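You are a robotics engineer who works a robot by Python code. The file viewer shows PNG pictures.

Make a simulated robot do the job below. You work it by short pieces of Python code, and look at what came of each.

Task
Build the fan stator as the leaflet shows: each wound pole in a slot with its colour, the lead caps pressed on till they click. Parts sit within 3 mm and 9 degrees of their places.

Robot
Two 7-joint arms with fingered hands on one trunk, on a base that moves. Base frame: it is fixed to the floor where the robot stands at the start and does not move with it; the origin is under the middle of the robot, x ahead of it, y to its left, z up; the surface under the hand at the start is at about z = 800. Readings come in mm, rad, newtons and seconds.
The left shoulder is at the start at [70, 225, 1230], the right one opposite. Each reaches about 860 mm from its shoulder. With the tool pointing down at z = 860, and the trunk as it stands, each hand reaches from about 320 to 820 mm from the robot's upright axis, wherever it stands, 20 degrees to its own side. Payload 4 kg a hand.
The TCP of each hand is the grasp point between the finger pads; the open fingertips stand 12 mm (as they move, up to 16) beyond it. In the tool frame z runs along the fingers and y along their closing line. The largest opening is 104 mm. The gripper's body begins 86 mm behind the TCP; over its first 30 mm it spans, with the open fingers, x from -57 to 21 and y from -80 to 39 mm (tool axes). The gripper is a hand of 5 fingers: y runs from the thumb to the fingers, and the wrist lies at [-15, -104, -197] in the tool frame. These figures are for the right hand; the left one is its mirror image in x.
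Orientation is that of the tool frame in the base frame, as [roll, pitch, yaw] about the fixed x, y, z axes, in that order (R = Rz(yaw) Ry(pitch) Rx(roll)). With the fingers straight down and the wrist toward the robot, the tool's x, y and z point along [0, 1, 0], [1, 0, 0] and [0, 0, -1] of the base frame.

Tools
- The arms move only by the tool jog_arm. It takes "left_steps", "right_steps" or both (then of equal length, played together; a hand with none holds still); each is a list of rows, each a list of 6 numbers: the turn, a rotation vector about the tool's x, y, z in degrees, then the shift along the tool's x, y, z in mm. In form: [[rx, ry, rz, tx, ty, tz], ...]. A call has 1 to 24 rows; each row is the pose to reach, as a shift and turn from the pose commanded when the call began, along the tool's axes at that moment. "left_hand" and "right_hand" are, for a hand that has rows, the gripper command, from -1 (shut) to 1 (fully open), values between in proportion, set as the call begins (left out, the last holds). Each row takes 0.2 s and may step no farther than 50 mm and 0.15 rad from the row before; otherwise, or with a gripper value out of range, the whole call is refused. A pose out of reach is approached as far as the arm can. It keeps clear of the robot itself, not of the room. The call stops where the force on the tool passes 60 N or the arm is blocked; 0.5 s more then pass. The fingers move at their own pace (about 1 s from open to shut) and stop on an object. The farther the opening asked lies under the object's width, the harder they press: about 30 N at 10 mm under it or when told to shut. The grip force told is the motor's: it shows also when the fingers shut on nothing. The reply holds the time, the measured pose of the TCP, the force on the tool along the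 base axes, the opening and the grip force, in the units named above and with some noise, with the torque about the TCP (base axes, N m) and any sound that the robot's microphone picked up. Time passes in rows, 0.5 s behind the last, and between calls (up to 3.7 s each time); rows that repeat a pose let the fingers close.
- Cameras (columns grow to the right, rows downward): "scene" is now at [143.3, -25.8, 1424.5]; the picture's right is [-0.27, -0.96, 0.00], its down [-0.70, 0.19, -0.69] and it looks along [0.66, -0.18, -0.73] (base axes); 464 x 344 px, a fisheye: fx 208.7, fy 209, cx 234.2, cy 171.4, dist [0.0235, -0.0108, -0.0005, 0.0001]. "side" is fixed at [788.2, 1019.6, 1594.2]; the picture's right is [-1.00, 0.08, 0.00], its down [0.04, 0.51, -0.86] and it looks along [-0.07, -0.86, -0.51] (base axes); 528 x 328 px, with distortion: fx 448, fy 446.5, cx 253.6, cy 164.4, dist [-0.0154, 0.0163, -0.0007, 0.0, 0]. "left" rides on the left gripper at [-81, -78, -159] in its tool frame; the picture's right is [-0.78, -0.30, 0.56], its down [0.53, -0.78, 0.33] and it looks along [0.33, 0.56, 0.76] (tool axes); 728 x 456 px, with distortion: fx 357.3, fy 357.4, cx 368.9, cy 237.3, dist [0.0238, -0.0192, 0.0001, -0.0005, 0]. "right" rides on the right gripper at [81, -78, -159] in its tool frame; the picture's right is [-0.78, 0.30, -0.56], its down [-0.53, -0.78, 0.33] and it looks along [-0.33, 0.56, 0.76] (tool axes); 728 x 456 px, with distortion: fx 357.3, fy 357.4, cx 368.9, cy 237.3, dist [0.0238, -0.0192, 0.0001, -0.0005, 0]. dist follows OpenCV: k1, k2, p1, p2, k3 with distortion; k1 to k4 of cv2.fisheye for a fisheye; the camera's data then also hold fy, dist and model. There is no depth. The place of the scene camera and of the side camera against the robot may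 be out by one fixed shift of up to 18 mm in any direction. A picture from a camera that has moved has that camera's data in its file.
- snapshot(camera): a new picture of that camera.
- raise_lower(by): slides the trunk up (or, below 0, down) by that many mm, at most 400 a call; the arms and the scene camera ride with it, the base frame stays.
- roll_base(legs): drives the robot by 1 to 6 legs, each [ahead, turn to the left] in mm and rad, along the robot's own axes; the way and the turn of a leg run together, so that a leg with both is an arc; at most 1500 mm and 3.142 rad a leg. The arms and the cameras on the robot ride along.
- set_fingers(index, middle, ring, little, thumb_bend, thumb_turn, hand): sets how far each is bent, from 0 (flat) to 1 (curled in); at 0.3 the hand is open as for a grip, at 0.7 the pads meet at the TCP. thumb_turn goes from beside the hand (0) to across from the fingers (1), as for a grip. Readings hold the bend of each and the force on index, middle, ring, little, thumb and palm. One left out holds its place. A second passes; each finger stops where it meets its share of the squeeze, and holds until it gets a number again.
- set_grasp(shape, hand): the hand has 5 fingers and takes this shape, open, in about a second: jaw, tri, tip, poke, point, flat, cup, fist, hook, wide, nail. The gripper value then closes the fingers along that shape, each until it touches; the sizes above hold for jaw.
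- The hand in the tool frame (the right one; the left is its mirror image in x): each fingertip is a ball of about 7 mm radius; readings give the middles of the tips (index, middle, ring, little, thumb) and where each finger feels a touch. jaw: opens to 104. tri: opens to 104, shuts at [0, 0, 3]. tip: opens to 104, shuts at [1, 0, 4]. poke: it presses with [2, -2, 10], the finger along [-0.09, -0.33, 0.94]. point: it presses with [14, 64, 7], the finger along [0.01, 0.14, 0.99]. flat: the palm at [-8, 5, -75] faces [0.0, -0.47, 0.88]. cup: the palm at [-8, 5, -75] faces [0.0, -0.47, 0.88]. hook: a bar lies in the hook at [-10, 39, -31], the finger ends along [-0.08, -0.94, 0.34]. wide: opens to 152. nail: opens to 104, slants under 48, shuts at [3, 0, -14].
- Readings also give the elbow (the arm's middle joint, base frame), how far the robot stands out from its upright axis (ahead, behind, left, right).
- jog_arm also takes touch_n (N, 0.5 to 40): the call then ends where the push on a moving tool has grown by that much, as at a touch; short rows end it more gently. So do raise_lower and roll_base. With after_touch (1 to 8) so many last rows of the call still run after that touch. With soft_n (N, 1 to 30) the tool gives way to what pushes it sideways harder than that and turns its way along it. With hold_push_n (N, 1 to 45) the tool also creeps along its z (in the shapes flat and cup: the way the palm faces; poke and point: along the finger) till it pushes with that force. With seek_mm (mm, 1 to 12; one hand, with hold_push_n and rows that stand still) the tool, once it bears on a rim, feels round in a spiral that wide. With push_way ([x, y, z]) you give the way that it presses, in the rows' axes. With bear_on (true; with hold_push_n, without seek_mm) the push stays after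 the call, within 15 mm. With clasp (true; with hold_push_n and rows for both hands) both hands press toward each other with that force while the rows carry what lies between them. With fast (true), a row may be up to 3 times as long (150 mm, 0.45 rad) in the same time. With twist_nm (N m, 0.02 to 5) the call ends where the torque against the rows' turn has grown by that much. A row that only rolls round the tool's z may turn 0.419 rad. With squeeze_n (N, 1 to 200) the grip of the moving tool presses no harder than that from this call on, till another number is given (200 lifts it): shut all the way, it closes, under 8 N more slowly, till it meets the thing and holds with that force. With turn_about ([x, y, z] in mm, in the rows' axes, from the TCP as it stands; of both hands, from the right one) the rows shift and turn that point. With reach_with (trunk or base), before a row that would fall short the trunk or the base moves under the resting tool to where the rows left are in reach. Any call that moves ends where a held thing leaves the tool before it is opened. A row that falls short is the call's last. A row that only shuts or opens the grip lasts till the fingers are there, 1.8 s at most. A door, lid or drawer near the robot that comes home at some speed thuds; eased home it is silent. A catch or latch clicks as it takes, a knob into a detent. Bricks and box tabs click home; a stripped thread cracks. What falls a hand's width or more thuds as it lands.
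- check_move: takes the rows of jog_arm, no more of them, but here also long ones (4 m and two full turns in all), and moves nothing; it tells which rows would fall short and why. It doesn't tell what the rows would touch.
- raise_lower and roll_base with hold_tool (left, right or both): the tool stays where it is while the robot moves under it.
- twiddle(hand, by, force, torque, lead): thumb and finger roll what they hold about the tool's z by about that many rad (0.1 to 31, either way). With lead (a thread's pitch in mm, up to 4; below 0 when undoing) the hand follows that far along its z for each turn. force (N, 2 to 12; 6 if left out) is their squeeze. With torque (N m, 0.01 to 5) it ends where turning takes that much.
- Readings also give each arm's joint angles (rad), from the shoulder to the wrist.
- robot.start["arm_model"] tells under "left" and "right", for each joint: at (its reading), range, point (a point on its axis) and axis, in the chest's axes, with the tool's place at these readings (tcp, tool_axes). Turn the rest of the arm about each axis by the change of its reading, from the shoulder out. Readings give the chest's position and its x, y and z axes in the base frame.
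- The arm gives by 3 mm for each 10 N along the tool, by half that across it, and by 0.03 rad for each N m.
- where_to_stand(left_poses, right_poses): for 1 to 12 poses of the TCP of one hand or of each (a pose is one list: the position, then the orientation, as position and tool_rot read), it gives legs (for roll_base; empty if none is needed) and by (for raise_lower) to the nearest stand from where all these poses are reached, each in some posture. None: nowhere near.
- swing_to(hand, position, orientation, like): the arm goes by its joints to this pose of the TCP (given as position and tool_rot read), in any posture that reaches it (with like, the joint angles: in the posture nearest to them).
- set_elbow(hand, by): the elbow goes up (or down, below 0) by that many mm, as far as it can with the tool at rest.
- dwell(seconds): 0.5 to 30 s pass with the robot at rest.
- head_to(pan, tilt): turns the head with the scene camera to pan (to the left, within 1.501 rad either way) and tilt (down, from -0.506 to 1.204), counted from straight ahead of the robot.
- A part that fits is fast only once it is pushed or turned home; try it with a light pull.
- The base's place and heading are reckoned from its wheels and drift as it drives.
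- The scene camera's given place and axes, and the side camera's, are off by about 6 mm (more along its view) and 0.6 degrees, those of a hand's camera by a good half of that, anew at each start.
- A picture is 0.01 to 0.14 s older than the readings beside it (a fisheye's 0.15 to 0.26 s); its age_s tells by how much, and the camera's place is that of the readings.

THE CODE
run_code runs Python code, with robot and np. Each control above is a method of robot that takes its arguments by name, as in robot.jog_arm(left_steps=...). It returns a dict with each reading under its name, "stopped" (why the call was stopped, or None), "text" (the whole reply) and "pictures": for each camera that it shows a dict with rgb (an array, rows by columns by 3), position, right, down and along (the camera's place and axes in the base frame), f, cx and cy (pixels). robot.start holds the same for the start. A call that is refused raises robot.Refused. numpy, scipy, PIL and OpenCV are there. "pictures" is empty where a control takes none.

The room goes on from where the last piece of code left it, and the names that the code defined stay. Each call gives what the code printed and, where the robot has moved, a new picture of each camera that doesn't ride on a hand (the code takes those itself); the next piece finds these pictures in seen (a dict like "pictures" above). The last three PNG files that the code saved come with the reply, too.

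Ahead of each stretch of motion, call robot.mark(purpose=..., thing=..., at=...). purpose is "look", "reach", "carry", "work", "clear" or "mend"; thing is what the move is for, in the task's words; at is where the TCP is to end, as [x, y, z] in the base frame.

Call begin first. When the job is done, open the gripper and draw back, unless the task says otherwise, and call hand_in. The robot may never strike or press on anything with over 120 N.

Request:
begin()

```text
The code runs in /workdir/runs/start0.
time: 0.0
left_position: [573.3, 136.3, 1108.6]
left_tool_rot: [3.141, -0.002, 1.569]
left_contact_force: [0.3, 0.2, 0.3]
left_ft_torque: [-0.01, -0.04, -0.04]
left_width: 103.7
left_grip_force: 0.1
left_shape: jaw
left_bend: [0.3, 0.3, 0.3, 0.3, 0.3, 0.97]
left_finger forces: [0.0, 0.0, 0.0, 0.1, 0.1, 0.0]
left_fingertips: [[-5.9, 58.0, 3.0], [11.1, 58.5, 4.6], [27.4, 60.4, 0.5], [43.0, 57.6, -18.8], [-0.2, -59.1, 1.4]]
left_joint angles: [1.286, 0.595, -0.96, 1.871, 0.862, -1.744, 0.972]
left_elbow: [343.8, 396.3, 1163.0]
right_position: [505.4, -322.8, 1195.1]
right_tool_rot: [-3.141, 0.0, 1.572]
right_contact_force: [0.3, 0.3, 0.7]
right_ft_torque: [-0.01, 0.0, -0.02]
right_width: 103.5
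right_grip_force: 0.0
right_shape: jaw
right_bend: [0.3, 0.3, 0.3, 0.3, 0.3, 0.97]
right_finger forces: [0.0, 0.0, 0.1, 0.0, 0.0, 0.1]
right_fingertips: [[6.1, 58.0, 3.1], [-11.4, 58.5, 3.9], [-28.3, 59.2, -0.2], [-43.2, 57.1, -18.2], [0.0, -58.6, 1.4]]
right_joint angles: [1.25, 1.072, -0.6, 1.979, -1.923, 1.784, -2.485]
right_elbow: [232.2, -511.9, 1194.0]
trunk travel left (down, up): [-725.0, 215.0]
robot x, y, heading: [-3.1, 1.0, 0.002]
stands out: [649.0, 270.0, 473.0, 589.0]
chest position: [0.7, -1.3, 1229.5]
chest axes: [[1.0, 0.0, -0.0002], [0.0, 1.0, 0.0001], [0.0002, -0.0001, 1.0]]
head pan, tilt: [-0.269, 0.812]
at 0 s; pictures: scene, side
```

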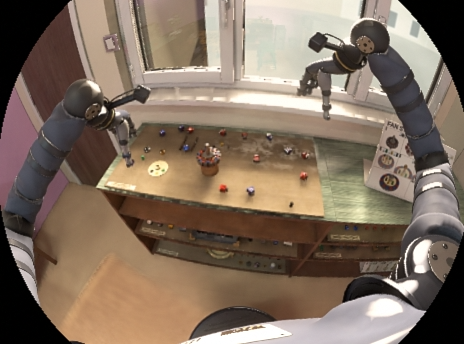

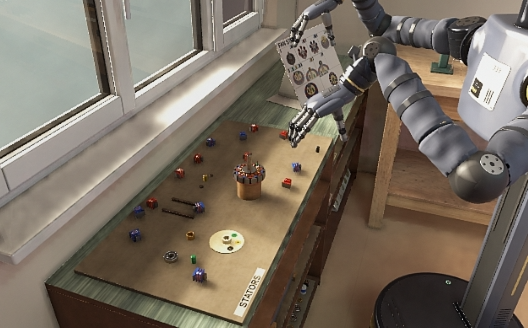

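```python
from PIL import Image
import cv2, os, pickle
print(robot.start.keys())
print(robot.start['arm_model'])
P={}
for c in ['scene','side','left','right']:
    r=robot.snapshot(camera=c)
    p=r['pictures'][c]; P[c]=p
    print(c,{k:v for k,v in p.items() if k!='rgb'})
def save(p,name,s=2,box=None):
    im=Image.fromarray(p['rgb'])
    if box: im=im.crop(box)
    im.resize((int(im.width*s),int(im.height*s)),Image.LANCZOS).save(name)
save(P['left'],'l.png');save(P['right'],'r.png');save(P['side'],'s.png',3)
```

```text
dict_keys(['stopped', 'text', 'time', 'left_position', 'left_tool_rot', 'left_contact_force', 'left_ft_torque', 'left_width', 'left_grip_force', 'left_shape', 'left_bend', 'left_finger forces', 'left_fingertips', 'left_joint angles', 'left_elbow', 'right_position', 'right_tool_rot', 'right_contact_force', 'right_ft_torque', 'right_width', 'right_grip_force', 'right_shape', 'right_bend', 'right_finger forces', 'right_fingertips', 'right_joint angles', 'right_elbow', 'trunk travel left (down, up)', 'robot x, y, heading', 'stands out', 'chest position', 'chest axes', 'head pan, tilt', 'pictures', 'arm_model'])
{'left': {'at': [1.28683, 0.59568, -0.95958, 1.87169, 0.86219, -1.74446, 0.97215], 'range': [[-1.15192, 2.96706], [-0.40143, 2.56563], [-2.56563, 2.56563], [0.03491, 2.51327], [-2.86234, 2.86234], [-2.00713, 2.00713], [-3.00197, 3.00197]], 'point': [[69.8, 155.1, 0.1], [69.8, 225.1, 0.1], [148.4, 280.6, -22.9], [344.0, 396.7, -68.0], [396.4, 322.7, -23.1], [468.0, 151.1, 76.4], [501.1, 151.1, 32.5]], 'axis': [[0.0, -1.0, 0.0001], [0.28, 0.0001, 0.96], [-0.7947, -0.561, 0.2318], [0.0798, -0.4752, -0.8763], [-0.3392, 0.8137, -0.4721], [-0.6597, -0.5635, -0.4972], [-0.6019, 0.0001, 0.7985]], 'slides': [False, False, False, False, False, False, False],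 'tcp': [572.4, 136.1, -120.8], 'tool_axes': [[0.0001, 1.0, -0.0001], [1.0, -0.0001, 0.0001], [0.0001, -0.0001, -1.0]]}, 'right': {'at': [1.25018, 1.07216, -0.60057, 1.97885, -1.92353, 1.78408, -2.48517], 'range': [[-1.15192, 2.96706], [-0.40143, 2.56563], [-2.56563, 2.56563], [0.03491, 2.51327], [-2.86234, 2.86234], [-2.00713, 2.00713], [-3.00197, 3.00197]], 'point': [[69.8, -154.9, 0.1], [69.8, -224.9, 0.1], [114.7, -311.9, -14.8], [234.2, -509.3, -37.1], [297.0, -464.1, 28.1], [400.5, -338.3, 162.0], [433.6, -338.4, 118.1]], 'axis': [[0.0, -1.0, 0.0001], [-0.315, -0.0001, -0.9491], [0.4539, -0.8782, -0.1506], [-0.5096, -0.3945, 0.7646], [0.4908, 0.5966, 0.6349], [-0.4871, 0.7921, -0.3678], [0.6021, -0.0004, -0.7984]], 'slides': [False, False, False, False, False, False, False], 'tcp': [505.0, -323.4, -35.2], 'tool_axes': [[0.0002, 1.0, -0.0004], [1.0, -0.0002, 0.0003], [0.0003, -0.0004, -1.0]]}}
scene {'position': array([ 143.3,  -25.8, 1424.5]), 'right': array([-0.2662, -0.9639,  0.    ]), 'down': array([-0.6994,  0.1931, -0.6882]), 'along': array([ 0.6634, -0.1832, -0.7255]), 'f': 208.7, 'cx': 234.2, 'cy': 171.4, 'fy': 209.0, 'dist': array([ 0.0235, -0.0108, -0.0005,  0.0001]), 'model': 'fisheye', 'age_s': 0.172}
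side {'position': array([ 788.2, 1019.6, 1594.2]), 'right': array([-0.9971,  0.0759,  0.    ]), 'down': array([ 0.039 ,  0.5128, -0.8576]), 'along': array([-0.0651, -0.8552, -0.5143]), 'f': 448.0, 'cx': 253.6, 'cy': 164.4, 'fy': 446.5, 'dist': array([-0.0154,  0.0163, -0.0007,  0.    ,  0.    ]), 'model': 'radial', 'age_s': 0.046}
left {'position': array([ 496.1,   52.2, 1267.7]), 'right': array([-0.2955, -0.7763, -0.5568]), 'down': array([-0.7761,  0.5351, -0.3339]), 'along': array([ 0.5571,  0.3334, -0.7606]), 'f': 357.3, 'cx': 368.9, 'cy': 237.3, 'fy': 357.4, 'dist': array([ 0.0238, -0.0192,  0.0001, -0.0005,  0.    ]), 'model': 'radial', 'age_s': 0.047}
right {'position': array([ 426.7, -242.9, 1353.7]), 'right': array([ 0.2962, -0.7759,  0.5569]), 'down': array([-0.7763, -0.5352, -0.3329]), 'along': array([ 0.5564, -0.3338, -0.761 ]), 'f': 357.3, 'cx': 368.9, 'cy': 237.3, 'fy': 357.4, 'dist': array([ 0.0238, -0.0192,  0.0001, -0.0005,  0.    ]), 'model': 'radial', 'age_s': 0.045}
at 0 s; pictures: l.png, r.png, s.png
```

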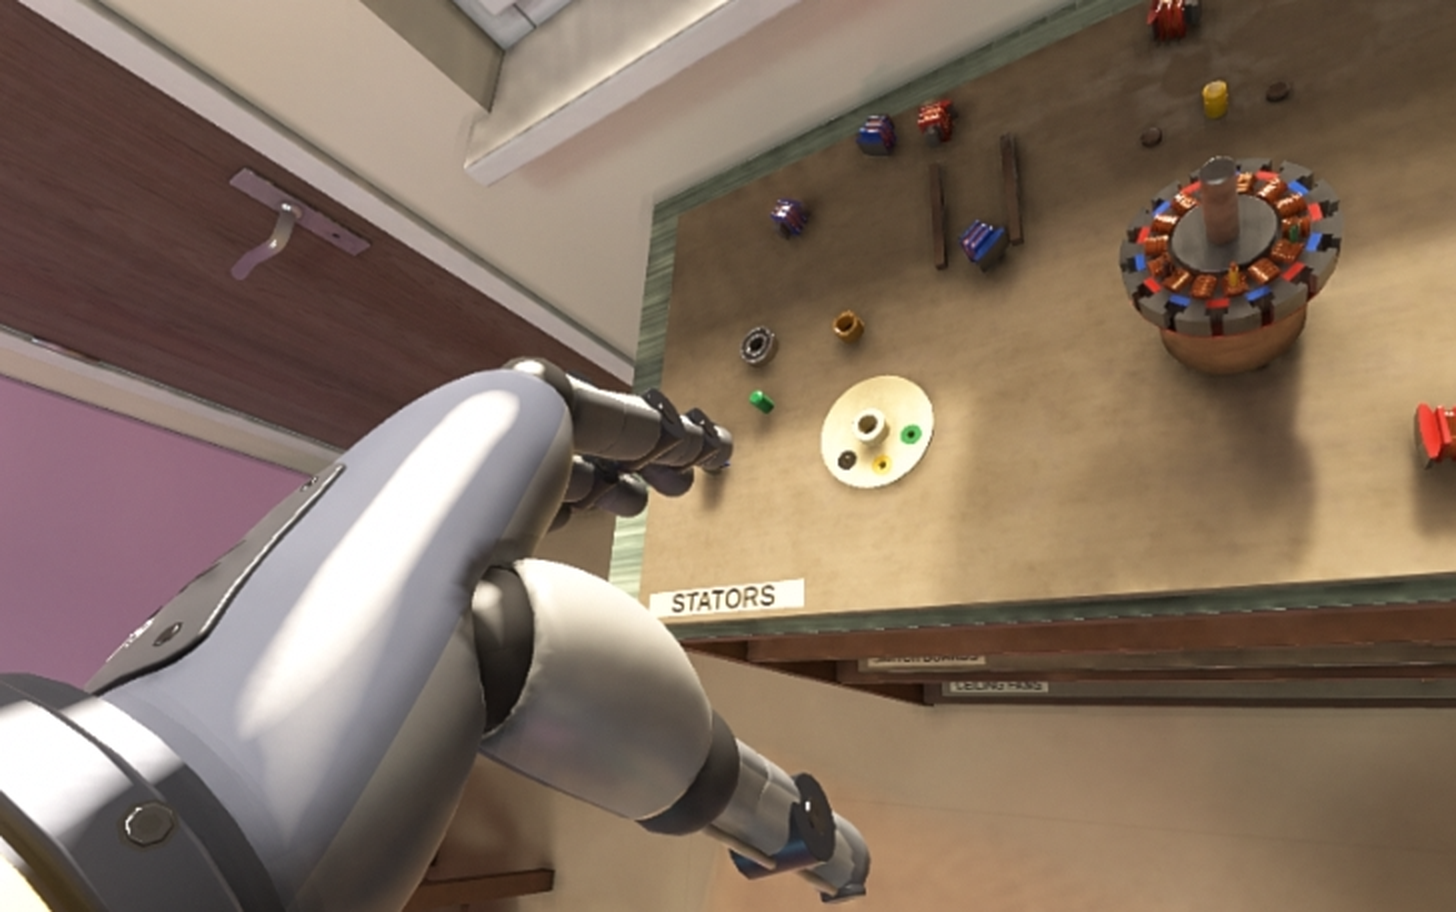

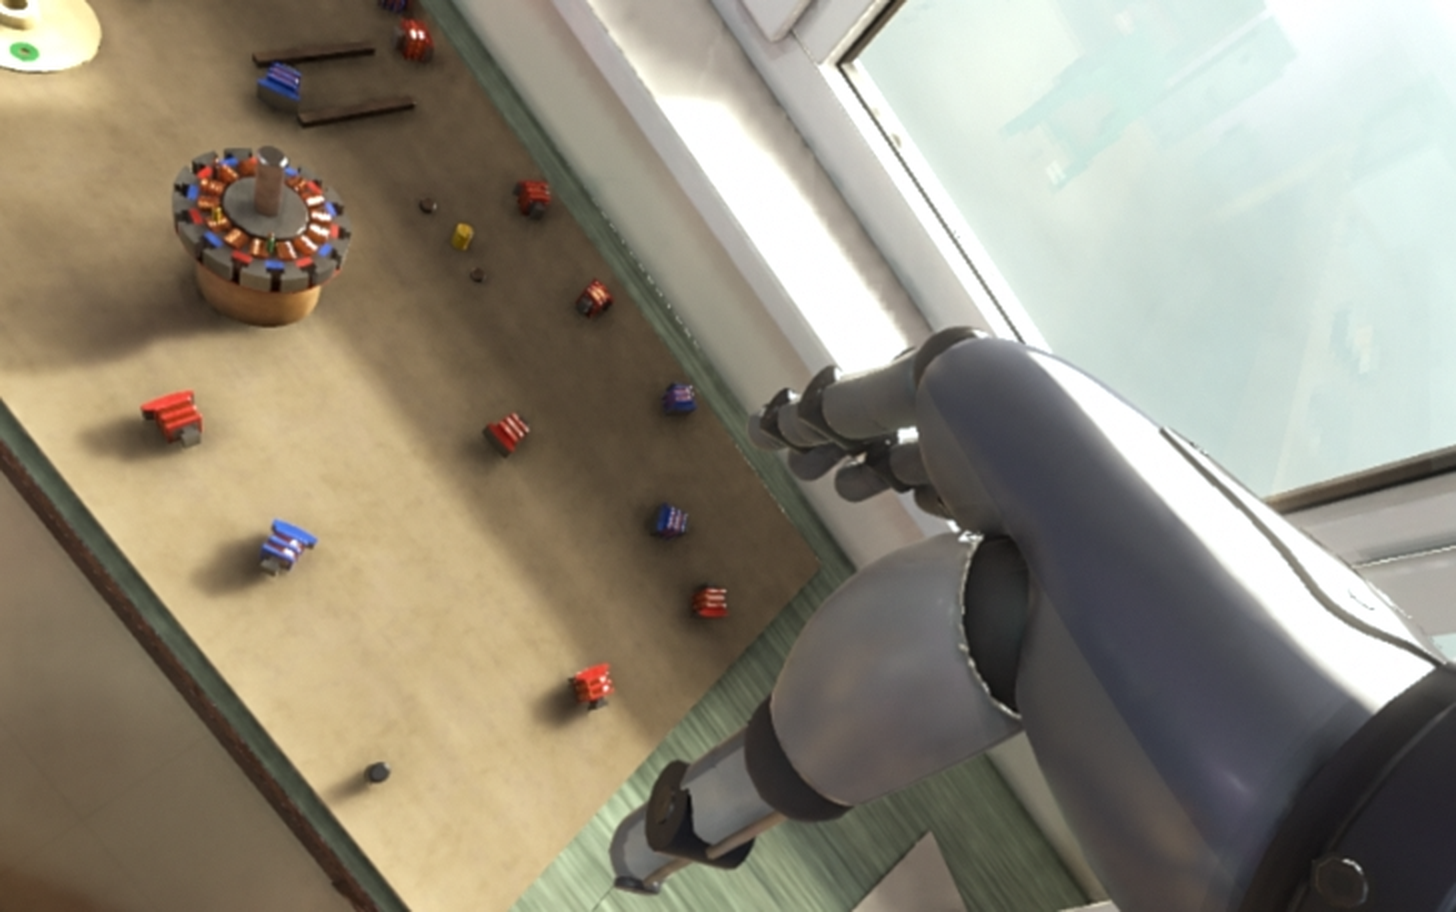

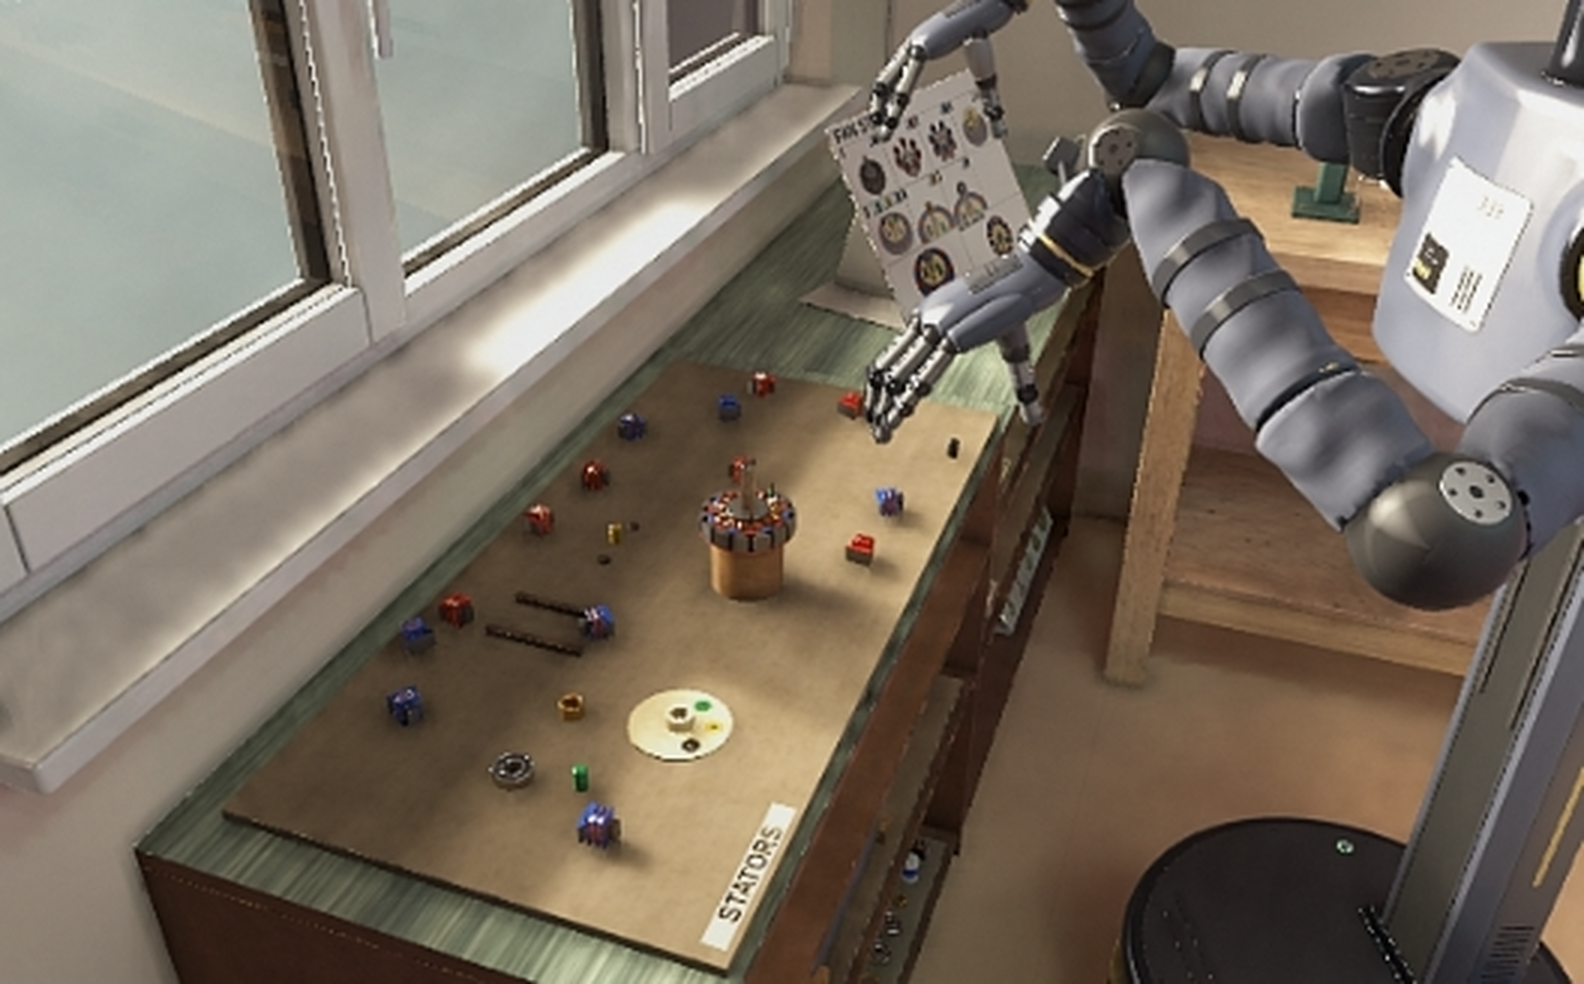

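```python
from scipy.spatial.transform import Rotation as Rot
def snap(c,n=1):
    ims=[];ps=[]
    for i in range(n):
        r=robot.snapshot(camera=c); p=r['pictures'][c]; ims.append(p['rgb'].astype(float)); ps.append(p)
    p=dict(ps[-1]); p['rgb']=np.clip(np.mean(ims,0)+.5,0,255).astype(np.uint8)
    for k in ['position','right','down','along']:
        p[k]=np.mean([q[k] for q in ps],0)
    p['r']={k:v for k,v in r.items() if k!='pictures'}
    return p
def KK(p): return np.array([[p['f'],0,p['cx']],[0,p['fy'],p['cy']],[0,0,1]])
def RR(p): return np.array([p['right'],p['down'],p['along']])
def proj(p,X):
    X=np.asarray(X,float); sh=X.shape[:-1]
    Y=(X.reshape(-1,3)-p['position'])@RR(p).T
    z=np.maximum(Y[:,2],1e-3); x=Y[:,0]/z; y=Y[:,1]/z; d=p['dist']
    r2=x*x+y*y
    if p['model']=='fisheye':
        r=np.sqrt(r2)+1e-12; t=np.arctan(r); td=t*(1+d[0]*t**2+d[1]*t**4+d[2]*t**6+d[3]*t**8)
        xd=x*td/r; yd=y*td/r
    else:
        r2c=np.minimum(r2,2.5)
        k=1+d[0]*r2c+d[1]*r2c**2+d[4]*r2c**3
        xd=x*k+2*d[2]*x*y+d[3]*(r2+2*x*x); yd=y*k+d[2]*(r2+2*y*y)+2*d[3]*x*y
    return np.stack([xd*p['f']+p['cx'],yd*p['fy']+p['cy']],-1).reshape(sh+(2,))
def ray(p,uv):
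    uv=np.asarray(uv,float).reshape(-1,1,2)
    if p['model']=='fisheye': n=cv2.fisheye.undistortPoints(uv,KK(p),np.array(p['dist']))
    else: n=cv2.undistortPoints(uv,KK(p),np.array(p['dist']))
    n=n.reshape(-1,2); d=np.c_[n,np.ones(len(n))]@RR(p)
    d/=np.linalg.norm(d,axis=1)[:,None]
    return d[0] if len(d)==1 else d
def onz(p,uv,z):
    d=ray(p,uv); t=(z-p['position'][2])/d[...,2]
    return p['position']+d*np.asarray(t)[...,None]
def tri(obs):
    A=np.zeros((3,3));b=np.zeros(3)
    for p,uv in obs:
        d=ray(p,uv);M=np.eye(3)-np.outer(d,d);A+=M;b+=M@p['position']
    X=np.linalg.solve(A,b)
    return X,[np.round(proj(p,X)-uv,1) for p,uv in obs]
np.set_printoptions(precision=2,suppress=True,linewidth=160)
for c in ['scene','side','left','right']: P[c]=snap(c,12)
P0=dict(P)
save(P['scene'],'a.png',8,(350,105,450,215));save(P['side'],'b.png',10,(268,15,360,115));save(P['scene'],'c.png',5,(90,110,340,230))
```

```text
at 0 s; pictures: a.png, b.png, c.png
```

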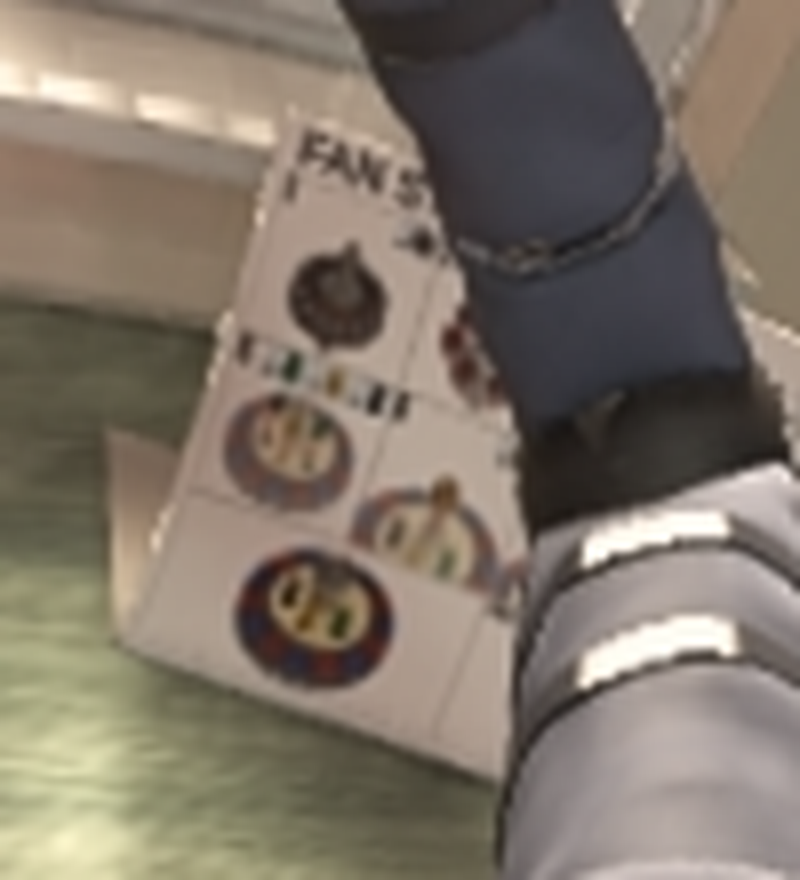

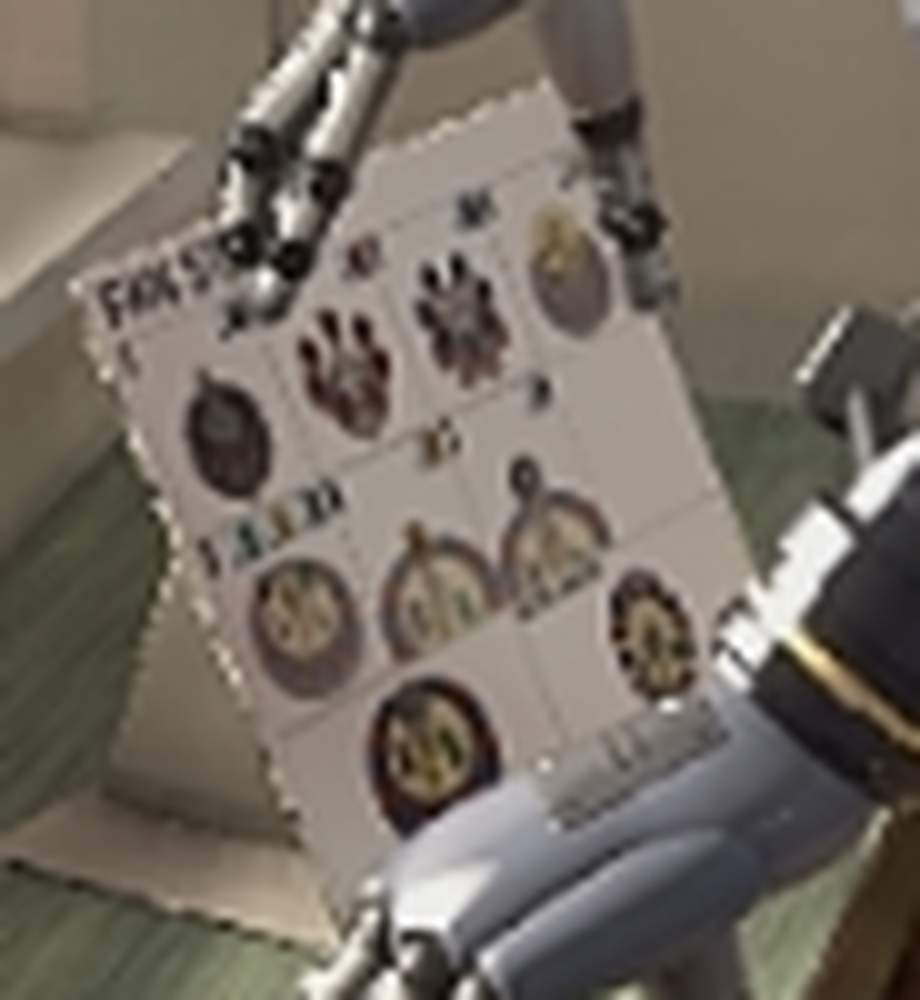

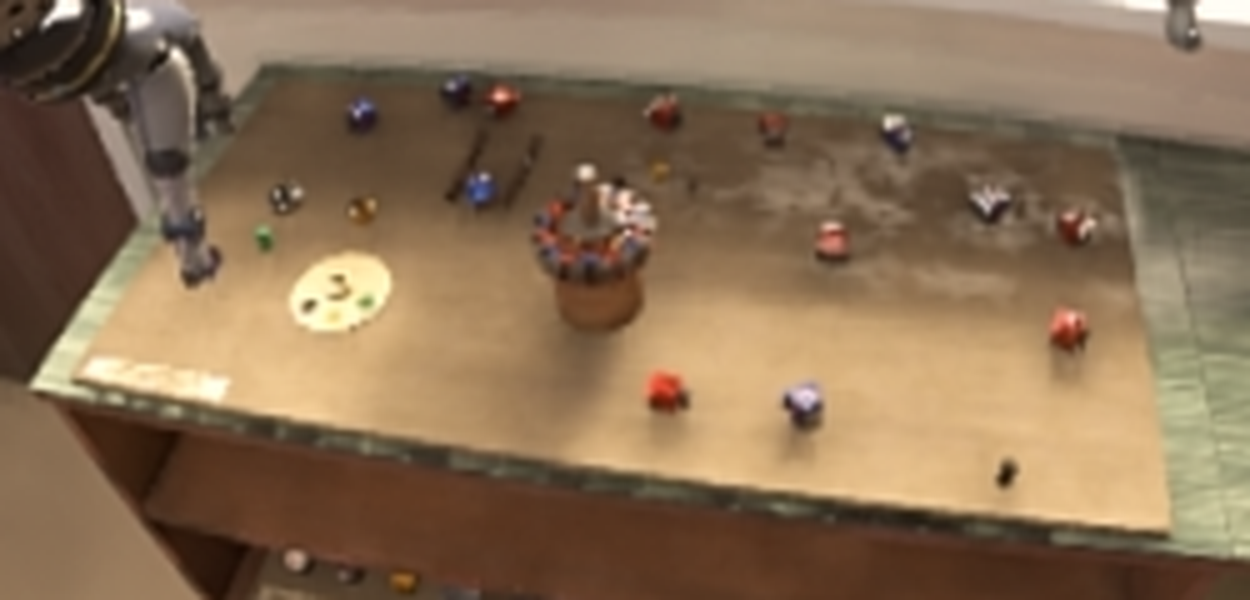

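```python
S,D,L,Rr=P0['scene'],P0['side'],P0['left'],P0['right']
def u(x,y,s,box=(0,0)): return np.array([(x+.5)/s-.5+box[0],(y+.5)/s-.5+box[1]])
print('leaflet TL',tri([(S,u(287,108,8,(350,105))),(D,u(72,280,10,(268,15)))]))
print('leaflet p1',tri([(S,u(338,300,8,(350,105))),(D,u(230,438,10,(268,15)))]))
print('leaflet final',tri([(S,u(313,617,8,(350,105))),(D,u(435,755,10,(268,15)))]))
print('leaflet 6',tri([(S,u(445,490,8,(350,105))),(D,u(415,535,10,(268,15)))]))
print('shaft top',tri([(L,u(1217,168,2)),(Rr,u(272,157,2))]), tri([(L,u(1217,168,2)),(Rr,u(272,157,2)),(S,u(586,173,5,(90,110))),(D,u(750,463,3))]))
print('green ring',tri([(L,u(910,434,2)),(Rr,u(24,51,2))]),tri([(L,u(910,434,2)),(Rr,u(24,51,2)),(D,u(703,706,3))]))
print('yellow cap',tri([(L,u(1215,100,2)),(Rr,u(462,236,2))]))
print('nub',tri([(L,u(1151,136,2)),(Rr,u(428,206,2))]),tri([(L,u(1278,91,2)),(Rr,u(478,275,2))]))
print('blue',tri([(L,u(984,243,2)),(Rr,u(280,88,2))]))
print('corner',tri([(L,u(679,213,2)),(D,u(224,813,3))]),tri([(Rr,u(819,566,2)),(D,u(672,362,3))]))
def ortho(p,x0,x1,y0,y1,z,s):
    # image: up = +x, left = +y
    xs=np.arange(x1,x0,-1/s); ys=np.arange(y1,y0,-1/s)
    Y,X=np.meshgrid(ys,xs); uv=proj(p,np.stack([X,Y,np.full_like(X,z)],-1)).astype(np.float32)
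    return cv2.remap(p['rgb'],uv[...,0],uv[...,1],cv2.INTER_CUBIC)
Image.fromarray(np.vstack([ortho(L,420,900,-520,520,800,1.3),ortho(Rr,420,900,-520,520,800,1.3)])).save('a.png')
save(L,'b.png',8,(550,65,690,195));save(Rr,'c.png',8,(70,60,200,175))
```

```text
leaflet TL (array([ 567.97, -755.7 , 1091.58]), [array([ 0.1, -0.3]), array([0.1, 0.3])])
leaflet p1 (array([ 499.52, -769.24, 1021.93]), [array([-0., -0.]), array([-0.,  0.])])
leaflet final (array([ 409.08, -752.08,  888.27]), [array([-0.1,  0.3]), array([-0.1, -0.2])])
leaflet 6 (array([ 410.44, -815.96,  963.17]), [array([-0.1,  0.2]), array([-0.1, -0.1])])
shaft top (array([714.88, -77.83, 955.89]), [array([-0.3, -0.6]), array([-0.2,  0.5])]) (array([712.89, -80.65, 963.87]), [array([ 4. , -7.7]), array([ 1.6, -1.6]), array([-0.8,  0.9]), array([1. , 1.1])])
green ring (array([760.23, 109.86, 834.04]), [array([-0.3, -0.6]), array([-0.4,  0.6])]) (array([765.32, 110.59, 830.81]), [array([-1.5, -2.1]), array([2.6, 0.3]), array([1.9, 0.9])])
yellow cap (array([ 845.84, -157.28,  834.02]), [array([-0.7, -1.2]), array([-0.6,  0.9])])
nub (array([ 857.34, -122.14,  826.93]), [array([-0.4, -0.8]), array([-0.3,  0.6])]) (array([ 828.06, -184.42,  826.8 ]), [array([-0.5, -0.9]), array([-0.4,  0.6])])
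blue (array([850.98,  -0.71, 846.05]), [array([-0.4, -0.7]), array([-0.3,  0.7])])
corner (array([1154.75,  203.76,  821.09]), [array([-0.5, -2. ]), array([1.1, 1.3])]) (array([ 780.53, -593.55,  829.08]), [array([ 2.1, -1.5]), array([0.9, 0.9])])
at 0 s; pictures: a.png, b.png, c.png
```

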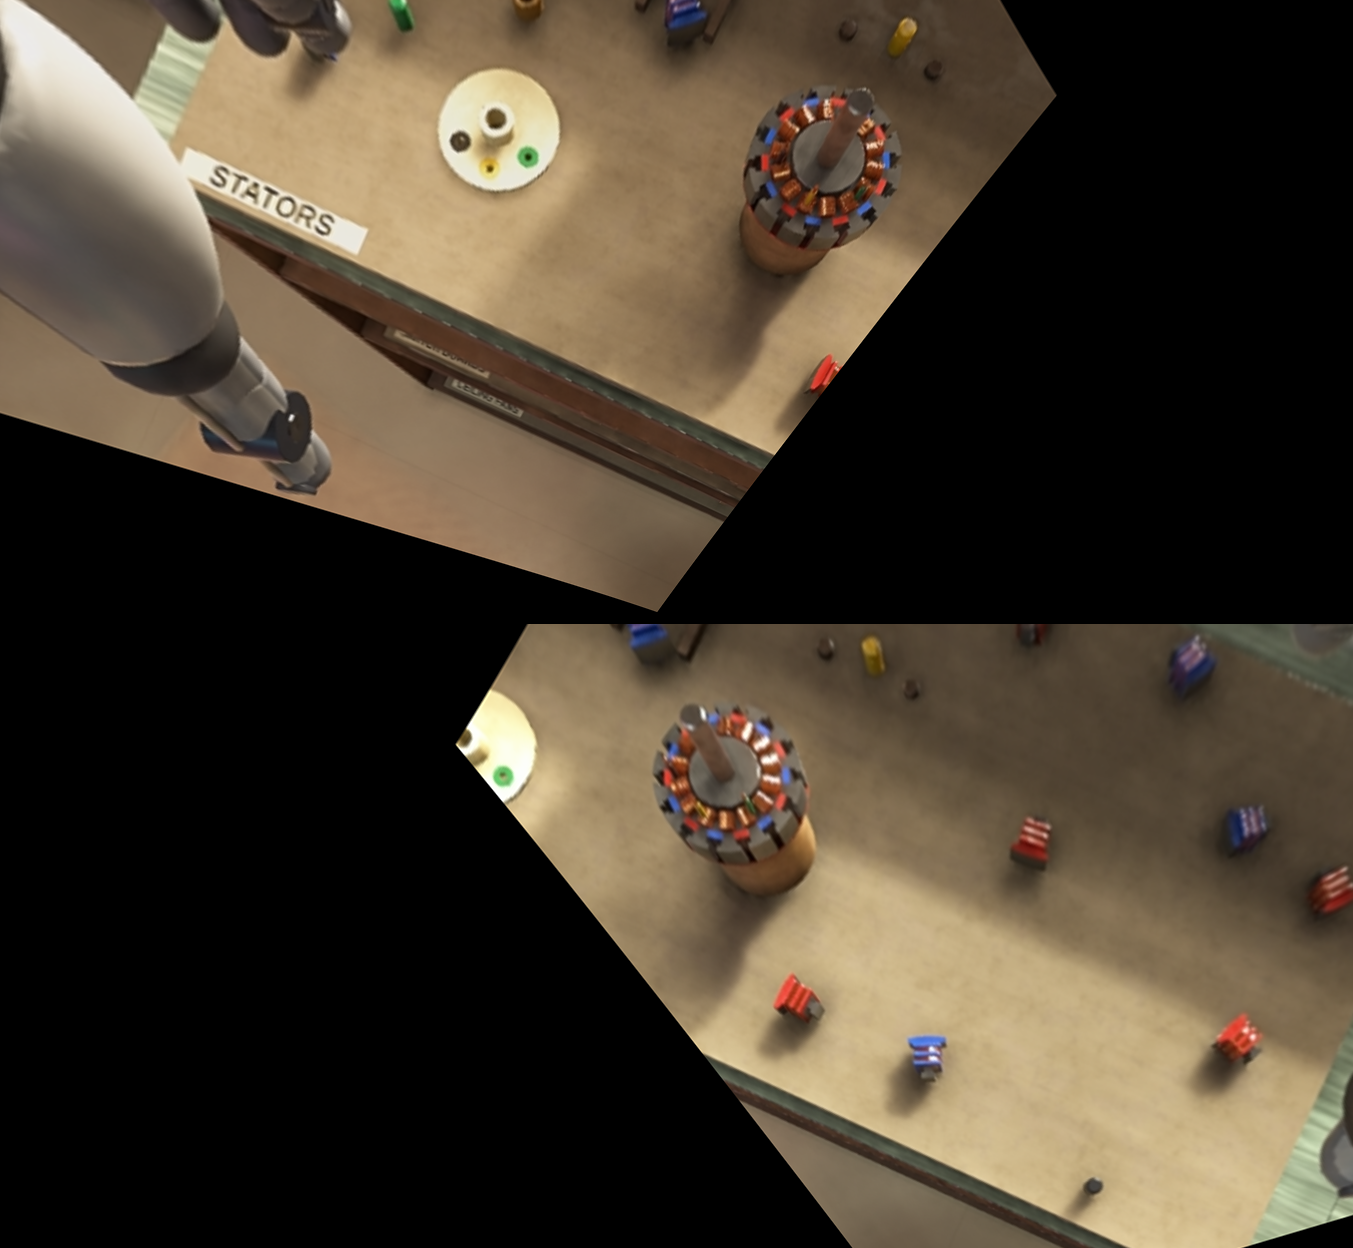

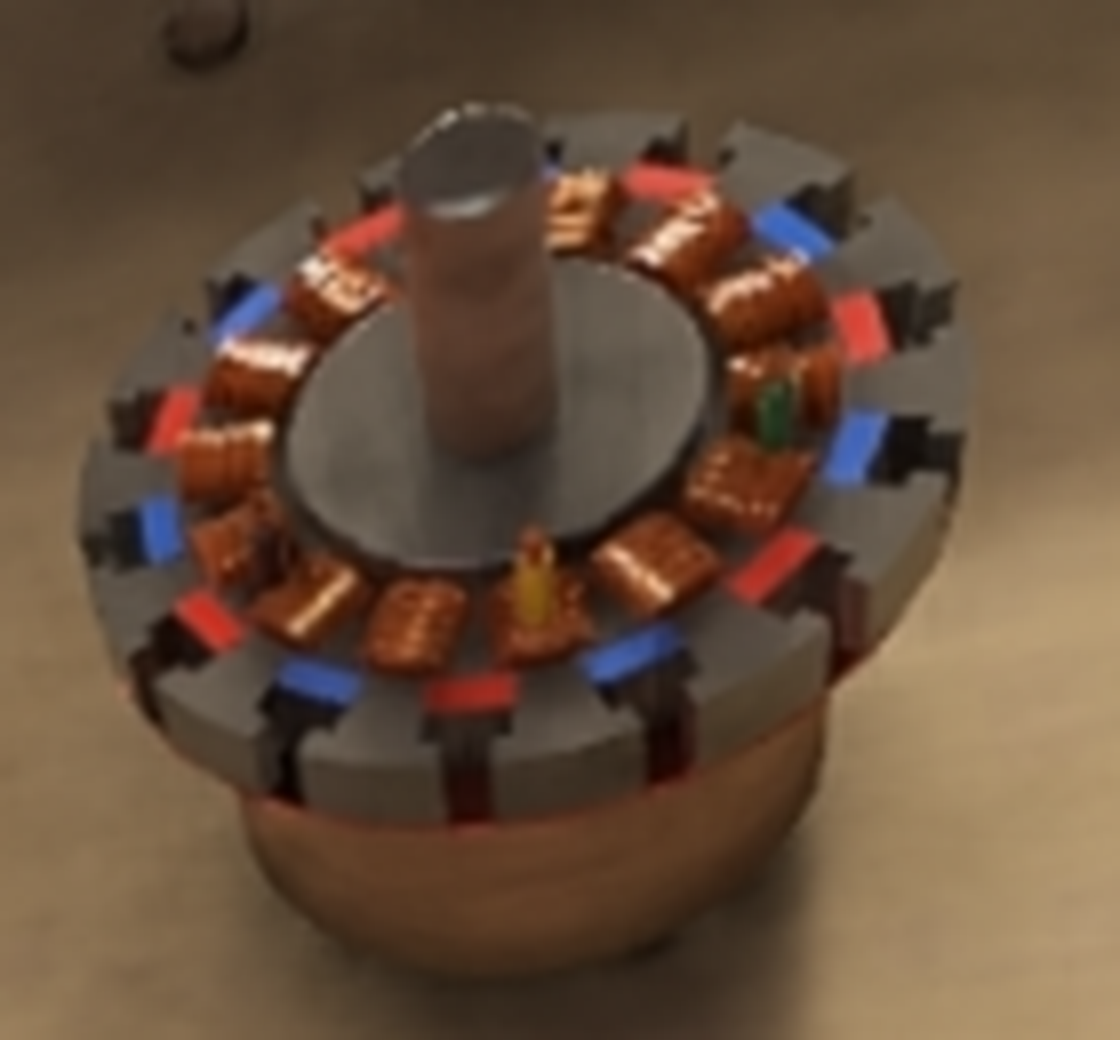

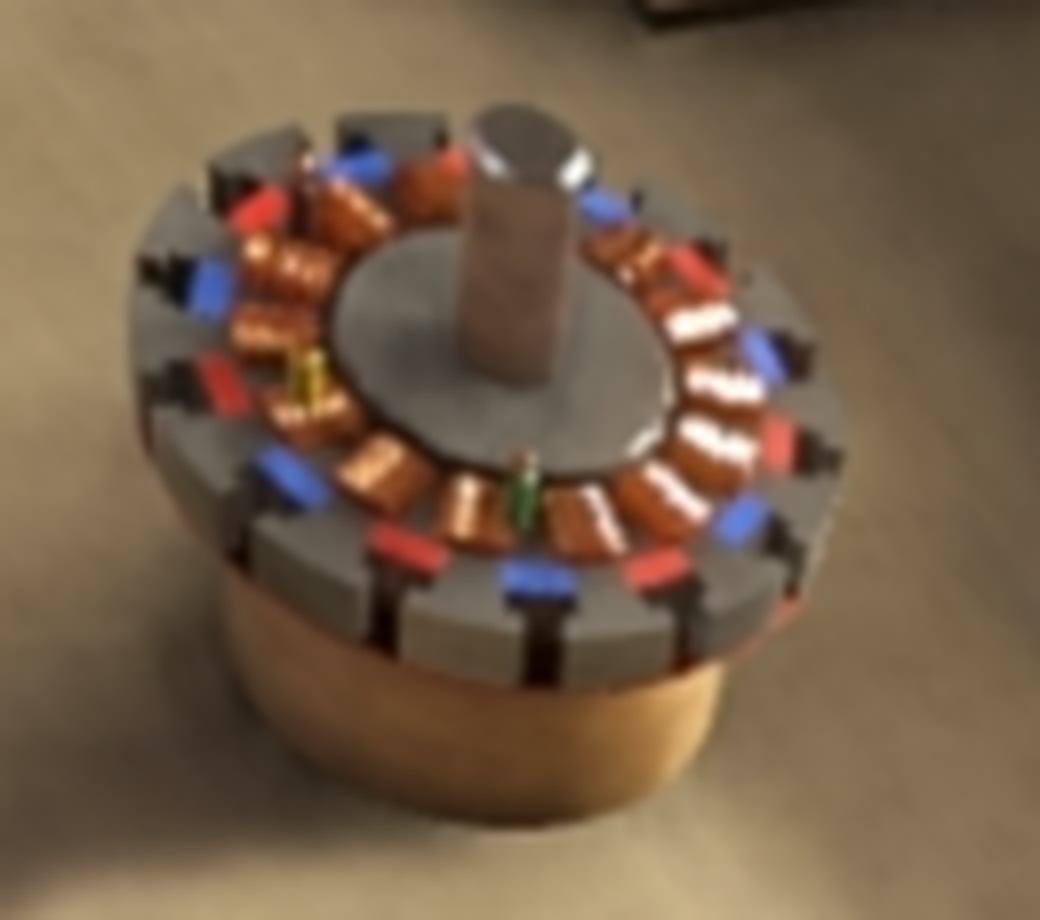

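```python
parts0={}
for n,p,x,y,s in [('rA',Rr,174,418,2),('bA',Rr,285,547,2),('rB',Rr,507,434,2),('rC',Rr,592,685,2),('rD',Rr,710,601,2),('bB',Rr,671,521,2),('bC',Rr,679,399,2),('rE',Rr,594,298,2),('rF',Rr,533,197,2),('rG',Rr,415,40,2),('bD',L,984,243,2),('bE',L,876,135,2),('bF',L,789,217,2),('bG',D,598,825,3),('capK',Rr,377,773,2),('capY',L,1215,100,2),('capG',L,762,402,2),('bush',L,848,326,2),('bear',L,758,346,2),('disc',L,877,432,2)]:
    parts0[n]=onz(p,u(x,y,s),838 if n[0] in 'rb' and len(n)==2 else 830); print(n,parts0[n])
e1=onz(L,u(650,623,2),822);e2=onz(L,u(1450,575,2),822);e3=onz(Rr,u(420,910,2),822)
print(e1,e2,e3,np.degrees(np.arctan2(*(e1-e3)[1::-1]))-90)
print('edge',onz(L,u(650,640,2),815),onz(L,u(1450,597,2),815))
AM=robot.start['arm_model']
def hat(a): return np.array([[0,-a[2],a[1]],[a[2],0,-a[0]],[-a[1],a[0],0]])
AMp={}
for h in AM:
    m=AM[h]; ax=np.array(m['axis']); ax/=np.linalg.norm(ax,axis=1)[:,None]
    AMp[h]=dict(ax=ax,K=[hat(a) for a in ax],pt=np.array(m['point']),at=np.array(m['at']),rg=np.array(m['range']),tcp=np.array(m['tcp']),R0=Rot.from_matrix(np.array(m['tool_axes']).T).as_matrix())
def fk(h,q,full=False):
    m=AMp[h];R=np.eye(3);t=np.zeros(3);pts=[];axs=[]
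    for i in range(7):
        pts.append(R@m['pt'][i]+t);axs.append(R@m['ax'][i])
        d=q[i]-m['at'][i];K=m['K'][i];Ri=np.eye(3)+np.sin(d)*K+(1-np.cos(d))*K@K
        t=t+R@(m['pt'][i]-Ri@m['pt'][i]);R=R@Ri
    p=R@m['tcp']+t;Rt=R@m['R0']
    if full: return p,Rt,np.array(pts),np.array(axs)
    return p,Rt
def ik(h,p,R,q0,it=60,center=0.05):
    m=AMp[h];q=np.array(q0,float);lo,hi=m['rg'].T;mid=(lo+hi)/2;hw=(hi-lo)/2
    for k in range(it):
        pp,Rt,pts,axs=fk(h,q,True)
        e=np.r_[(p-pp)/300,Rot.from_matrix(R@Rt.T).as_rotvec()]
        J=np.vstack([np.cross(axs,pp-pts).T/300,axs.T])
        Ji=J.T@np.linalg.inv(J@J.T+1e-3*np.eye(6))
        z=(q-mid)/hw
        dq=Ji@e+(np.eye(7)-Ji@J)@(-z**5*center*6*(k<it-8))
        n=np.abs(dq).max()
        if n>0.3:dq*=0.3/n
        q=np.clip(q+dq,lo+0.02,hi-0.02)
    pp,Rt=fk(h,q)
    return q,np.linalg.norm(pp-p),np.linalg.norm(Rot.from_matrix(R@Rt.T).as_rotvec()),np.minimum(q-lo,hi-q).min()
def Rdown(psi):
    # tool z down, tool y (thumb->fingers) along heading psi (deg)
    a=np.radians(psi);y=np.array([np.cos(a),np.sin(a),0]);z=np.array([0,0,-1.]);return np.c_[np.cross(y,z),y,z]
for dz in [-330,-250]:
  for pos in [(480,0),(560,0)]:
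    h='right';out=[]
    for sgn in (1,-1):
        q=AMp[h]['at']
        for psi in range(0,sgn*260,sgn*15):
            q,ep,er,mg=ik(h,np.array([*pos,dz]),Rdown(psi),q,30)
            if ep>2 or er>0.02: break
            out.append((psi,round(mg,2)))
    print(dz,pos,sorted(out))
```

```text
rA [ 596.76 -103.62  838.  ]
bA [ 558.41 -197.27  838.  ]
rB [ 709.45 -272.37  838.  ]
rC [ 569.24 -419.11  838.  ]
rD [ 676.74 -486.34  838.  ]
bB [ 722.42 -425.21  838.  ]
bC [ 837.28 -384.89  838.  ]
rE [ 875.73 -272.4   838.  ]
rF [ 930.09 -180.82  838.  ]
rG [995.08 -27.85 838.  ]
bD [856.27  -1.62 838.  ]
bE [1021.91   10.37  838.  ]
bF [1011.68  106.38  838.  ]
bG [857.16 251.77 838.  ]
capK [ 465.19 -316.65  830.  ]
capY [ 846.84 -158.68  830.  ]
capG [864.31 200.82 830.  ]
bush [875.76 110.2  830.  ]
bear [917.5  183.95 830.  ]
disc [778.04 129.88 830.  ]
[749.85 368.34 822.  ] [547.13 -66.75 822.  ] [ 407.77 -381.19  822.  ] -24.532065893036275
edge [740.35 377.44 815.  ] [539.65 -62.32 815.  ]
-330 (480, 0) [(-255, np.float64(0.8)), (-240, np.float64(0.8)), (-225, np.float64(0.69)), (-210, np.float64(0.55)), (-195, np.float64(0.43)), (-180, np.float64(0.32)), (-165, np.float64(0.25)), (-150, np.float64(0.2)), (-135, np.float64(0.18)), (-120, np.float64(0.19)), (-105, np.float64(0.22)), (-90, np.float64(0.26)), (-75, np.float64(0.31)), (-60, np.float64(0.35)), (-45, np.float64(0.41)), (-30, np.float64(0.48)), (-15, np.float64(0.53)), (0, np.float64(0.42)), (0, np.float64(0.42)), (15, np.float64(0.37)), (30, np.float64(0.39)), (45, np.float64(0.53)), (60, np.float64(0.44))]
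-330 (560, 0) [(-120, np.float64(0.06)), (-105, np.float64(0.14)), (-90, np.float64(0.21)), (-75, np.float64(0.27)), (-60, np.float64(0.34)), (-45, np.float64(0.41)), (-30, np.float64(0.49)), (-15, np.float64(0.59)), (0, np.float64(0.47)), (0, np.float64(0.47)), (15, np.float64(0.48)), (30, np.float64(0.57)), (45, np.float64(0.55))]
-250 (480, 0) [(-255, np.float64(0.74)), (-240, np.float64(0.82)), (-225, np.float64(0.66)), (-210, np.float64(0.51)), (-195, np.float64(0.39)), (-180, np.float64(0.28)), (-165, np.float64(0.2)), (-150, np.float64(0.16)), (-135, np.float64(0.15)), (-120, np.float64(0.16)), (-105, np.float64(0.2)), (-90, np.float64(0.24)), (-75, np.float64(0.3)), (-60, np.float64(0.36)), (-45, np.float64(0.42)), (-30, np.float64(0.49)), (-15, np.float64(0.55)), (0, np.float64(0.49)), (0, np.float64(0.49)), (15, np.float64(0.46)), (30, np.float64(0.47)), (45, np.float64(0.51)), (60, np.float64(0.33))]
-250 (560, 0) [(-120, np.float64(0.02)), (-105, np.float64(0.09)), (-90, np.float64(0.18)), (-75, np.float64(0.26)), (-60, np.float64(0.35)), (-45, np.float64(0.43)), (-30, np.float64(0.52)), (-15, np.float64(0.61)), (0, np.float64(0.64)), (0, np.float64(0.64)), (15, np.float64(0.67)), (30, np.float64(0.76)), (45, np.float64(0.47))]
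at 0 s; pictures: none, as the robot has not moved
```

```python
from scipy.spatial.transform import Slerp
ST={'r':P0['right']['r']}
def upd(r):
    ST['r']={k:v for k,v in r.items() if k!='pictures'}; return r
def pose(h,r=None):
    r=r or ST['r']; return np.array(r[h+'_position'],float),Rot.from_euler('xyz',r[h+'_tool_rot']).as_matrix()
def psi_of(R): return np.degrees(np.arctan2(R[1,1],R[0,1]))
def path(p0,R0,vias,v=42,w=0.13,smooth=25,ease=True,n=None):
    # vias: list of (p,R). returns list of (p,R) rows, corners rounded
    ps=[p0]+[np.array(a,float) for a,b in vias];Rs=[R0]+[b for a,b in vias]
    d=[max(np.linalg.norm(ps[i+1]-ps[i])/v,np.linalg.norm(Rot.from_matrix(Rs[i].T@Rs[i+1]).as_rotvec())/w,1e-3) for i in range(len(vias))]
    s=np.r_[0,np.cumsum(d)];T=s[-1]
    N=n or max(1,int(np.ceil(T+(1.5 if ease and T>1 else 0))))
    t=np.arange(1,N+1)/N
    if ease and N>2:
        a=min(1.5/N,0.5); f=np.where(t<a,t*t/(2*a),np.where(t>1-a,1-a-(1-t)**2/(2*a),t-a/2))/(1-a)
    else: f=t
    sl=Slerp(s,Rot.from_matrix(np.array(Rs)));ps=np.array(ps)
    out=[]
    for x in np.clip(f*T,0,T):
        hw=min(smooth/v,x,T-x); xs=np.linspace(x-hw,x+hw,7)
        out.append((np.array([np.interp(xs,s,ps[:,k]).mean() for k in range(3)]),sl(x).as_matrix()))
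    return out
def rows_of(p0,R0,pts):
    return [[*map(float,np.degrees(Rot.from_matrix(R0.T@R).as_rotvec())),*map(float,R0.T@(p-p0))] for p,R in pts]
def brief(h,r=None):
    r=r or ST['r'];p,R=pose(h,r)
    print(h,'t',r['time'],'p',p,'psi %.1f'%psi_of(R),'z',R[:,2].round(3),'F',r[h+'_contact_force'],'T',r[h+'_ft_torque'],'w',r[h+'_width'],'g',r[h+'_grip_force'],'stop',r['stopped'],*[l for l in r['text'].split('\n') if 'sound' in l.lower() or 'click' in l.lower() or 'thud' in l.lower()])
def go(h,vias,grip=None,v=42,w=0.13,smooth=25,ease=True,n=None,quiet=False,**kw):
    p0,R0=pose(h);pts=path(p0,R0,vias,v,w,smooth,ease,n)
    while pts:
        k=len(pts) if len(pts)<=24 else (len(pts)+1)//2 if len(pts)<=48 else 24
        a={h+'_steps':rows_of(p0,R0,pts[:k])}
        if grip is not None:a[h+'_hand']=grip
        r=upd(robot.jog_arm(**a,**kw)); p0,R0=pts[k-1]; pts=pts[k:]; grip=None
        if r['stopped']:break
    if not quiet: brief(h)
    return r
def chk(h,vias):
    p0,R0=pose(h);pts=path(p0,R0,vias,80,0.3,0,False)
    r=robot.check_move(**{h+'_steps':rows_of(p0,R0,pts)}); return r['text']
tg=[((400,-540,1100),Rdown(-88))]
print(chk('right',tg))
```

```text
Traceback (most recent call last):
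  File "code5", line 44, in <module>
    print(chk('right',tg))
          ~~~^^^^^^^^^^^^
  File "code5", line 41, in chk
    p0,R0=pose(h);pts=path(p0,R0,vias,80,0.3,0,False)
          ~~~~^^^
  File "code5", line 7, in pose
    r=r or ST['r']; return np.array(r[h+'_position'],float),Rot.from_euler('xyz',r[h+'_tool_rot']).as_matrix()
                                    ~^^^^^^^^^^^^^^^
KeyError: 'right_position'
at 0 s; pictures: none, as the robot has not moved
```

```python
print(P0['right']['r'])
upd(robot.start)
print(chk('right',tg))
```

```text
{'stopped': None, 'text': 'taken', 'taken': ''}
every row is in reach
right fingertips at the last pose, as now bent (base frame): [[408.0, -598.0, 1096.0], [391.0, -600.0, 1095.0], [374.0, -601.0, 1099.0], [358.0, -599.0, 1118.0], [398.0, -482.0, 1097.0]]
at 0 s; pictures: scene, side
```

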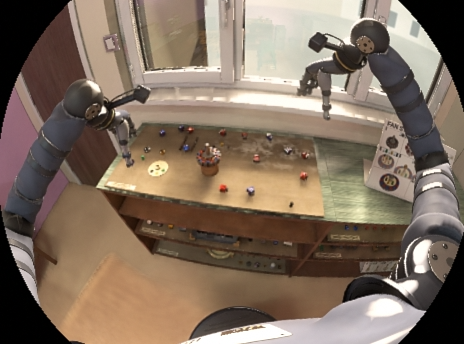

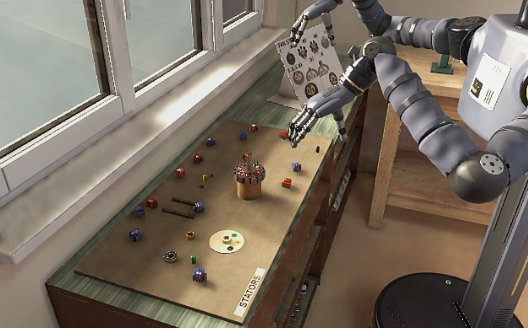

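```python
CAM={}
for h in ['left','right']:
    p,R=pose(h);c=P0[h]
    CAM[h]=dict(t=R.T@(c['position']-p),R=Rot.from_matrix(RR(c)@R).as_matrix()); print(h,CAM[h])
def vcam(h,p,R):
    c=dict(P0[h]);c['position']=np.array(p)+R@CAM[h]['t'];M=CAM[h]['R']@R.T;c['right'],c['down'],c['along']=M;return c
LF=np.array([(568,-756,1092),(365,-977,1092),(246,-868,816),(449,-647,816)],float)
im=P0['right']['rgb'].copy()
cands=[((400,-540,1100),Rdown(-88)),((330,-540,1080),Rdown(-105)@Rot.from_euler('x',-15,degrees=True).as_matrix()),((280,-560,1060),Rdown(-95)@Rot.from_euler('x',-15,degrees=True).as_matrix()),((300,-560,1080),Rdown(-115)@Rot.from_euler('x',-25,degrees=True).as_matrix())]
for (p,R),col in zip(cands,[(255,0,0),(0,255,0),(0,0,255),(255,255,0)]):
    uv=proj(vcam('right',p,R),LF);print(uv.round(),R[:,2]);cv2.polylines(im,[uv.astype(np.int32)],True,col,1)
Image.fromarray(im).save('a.png')
```

```text
left {'t': array([ -83.92,  -76.95, -159.31]), 'R': array([[-0.78, -0.29,  0.56],
       [ 0.53, -0.78,  0.33],
       [ 0.33,  0.56,  0.76]])}
right {'t': array([  79.99,  -78.7 , -158.55]), 'R': array([[-0.78,  0.29, -0.56],
       [-0.53, -0.78,  0.33],
       [-0.33,  0.56,  0.76]])}
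[[279. -60.]
 [495.  21.]
 [404. 219.]
 [239. 254.]] [ 0.  0. -1.]
[[  27. -149.]
 [ 326.  -29.]
 [ 296.  205.]
 [  97.  287.]] [-0.07 -0.25 -0.97]
[[  33. -205.]
 [ 352.  -28.]
 [ 303.  212.]
 [  63.  260.]] [-0.02 -0.26 -0.97]
[[-270. -237.]
 [ 217.  -32.]
 [ 219.  229.]
 [ -35.  371.]] [-0.18 -0.38 -0.91]
at 0 s; pictures: a.png
```

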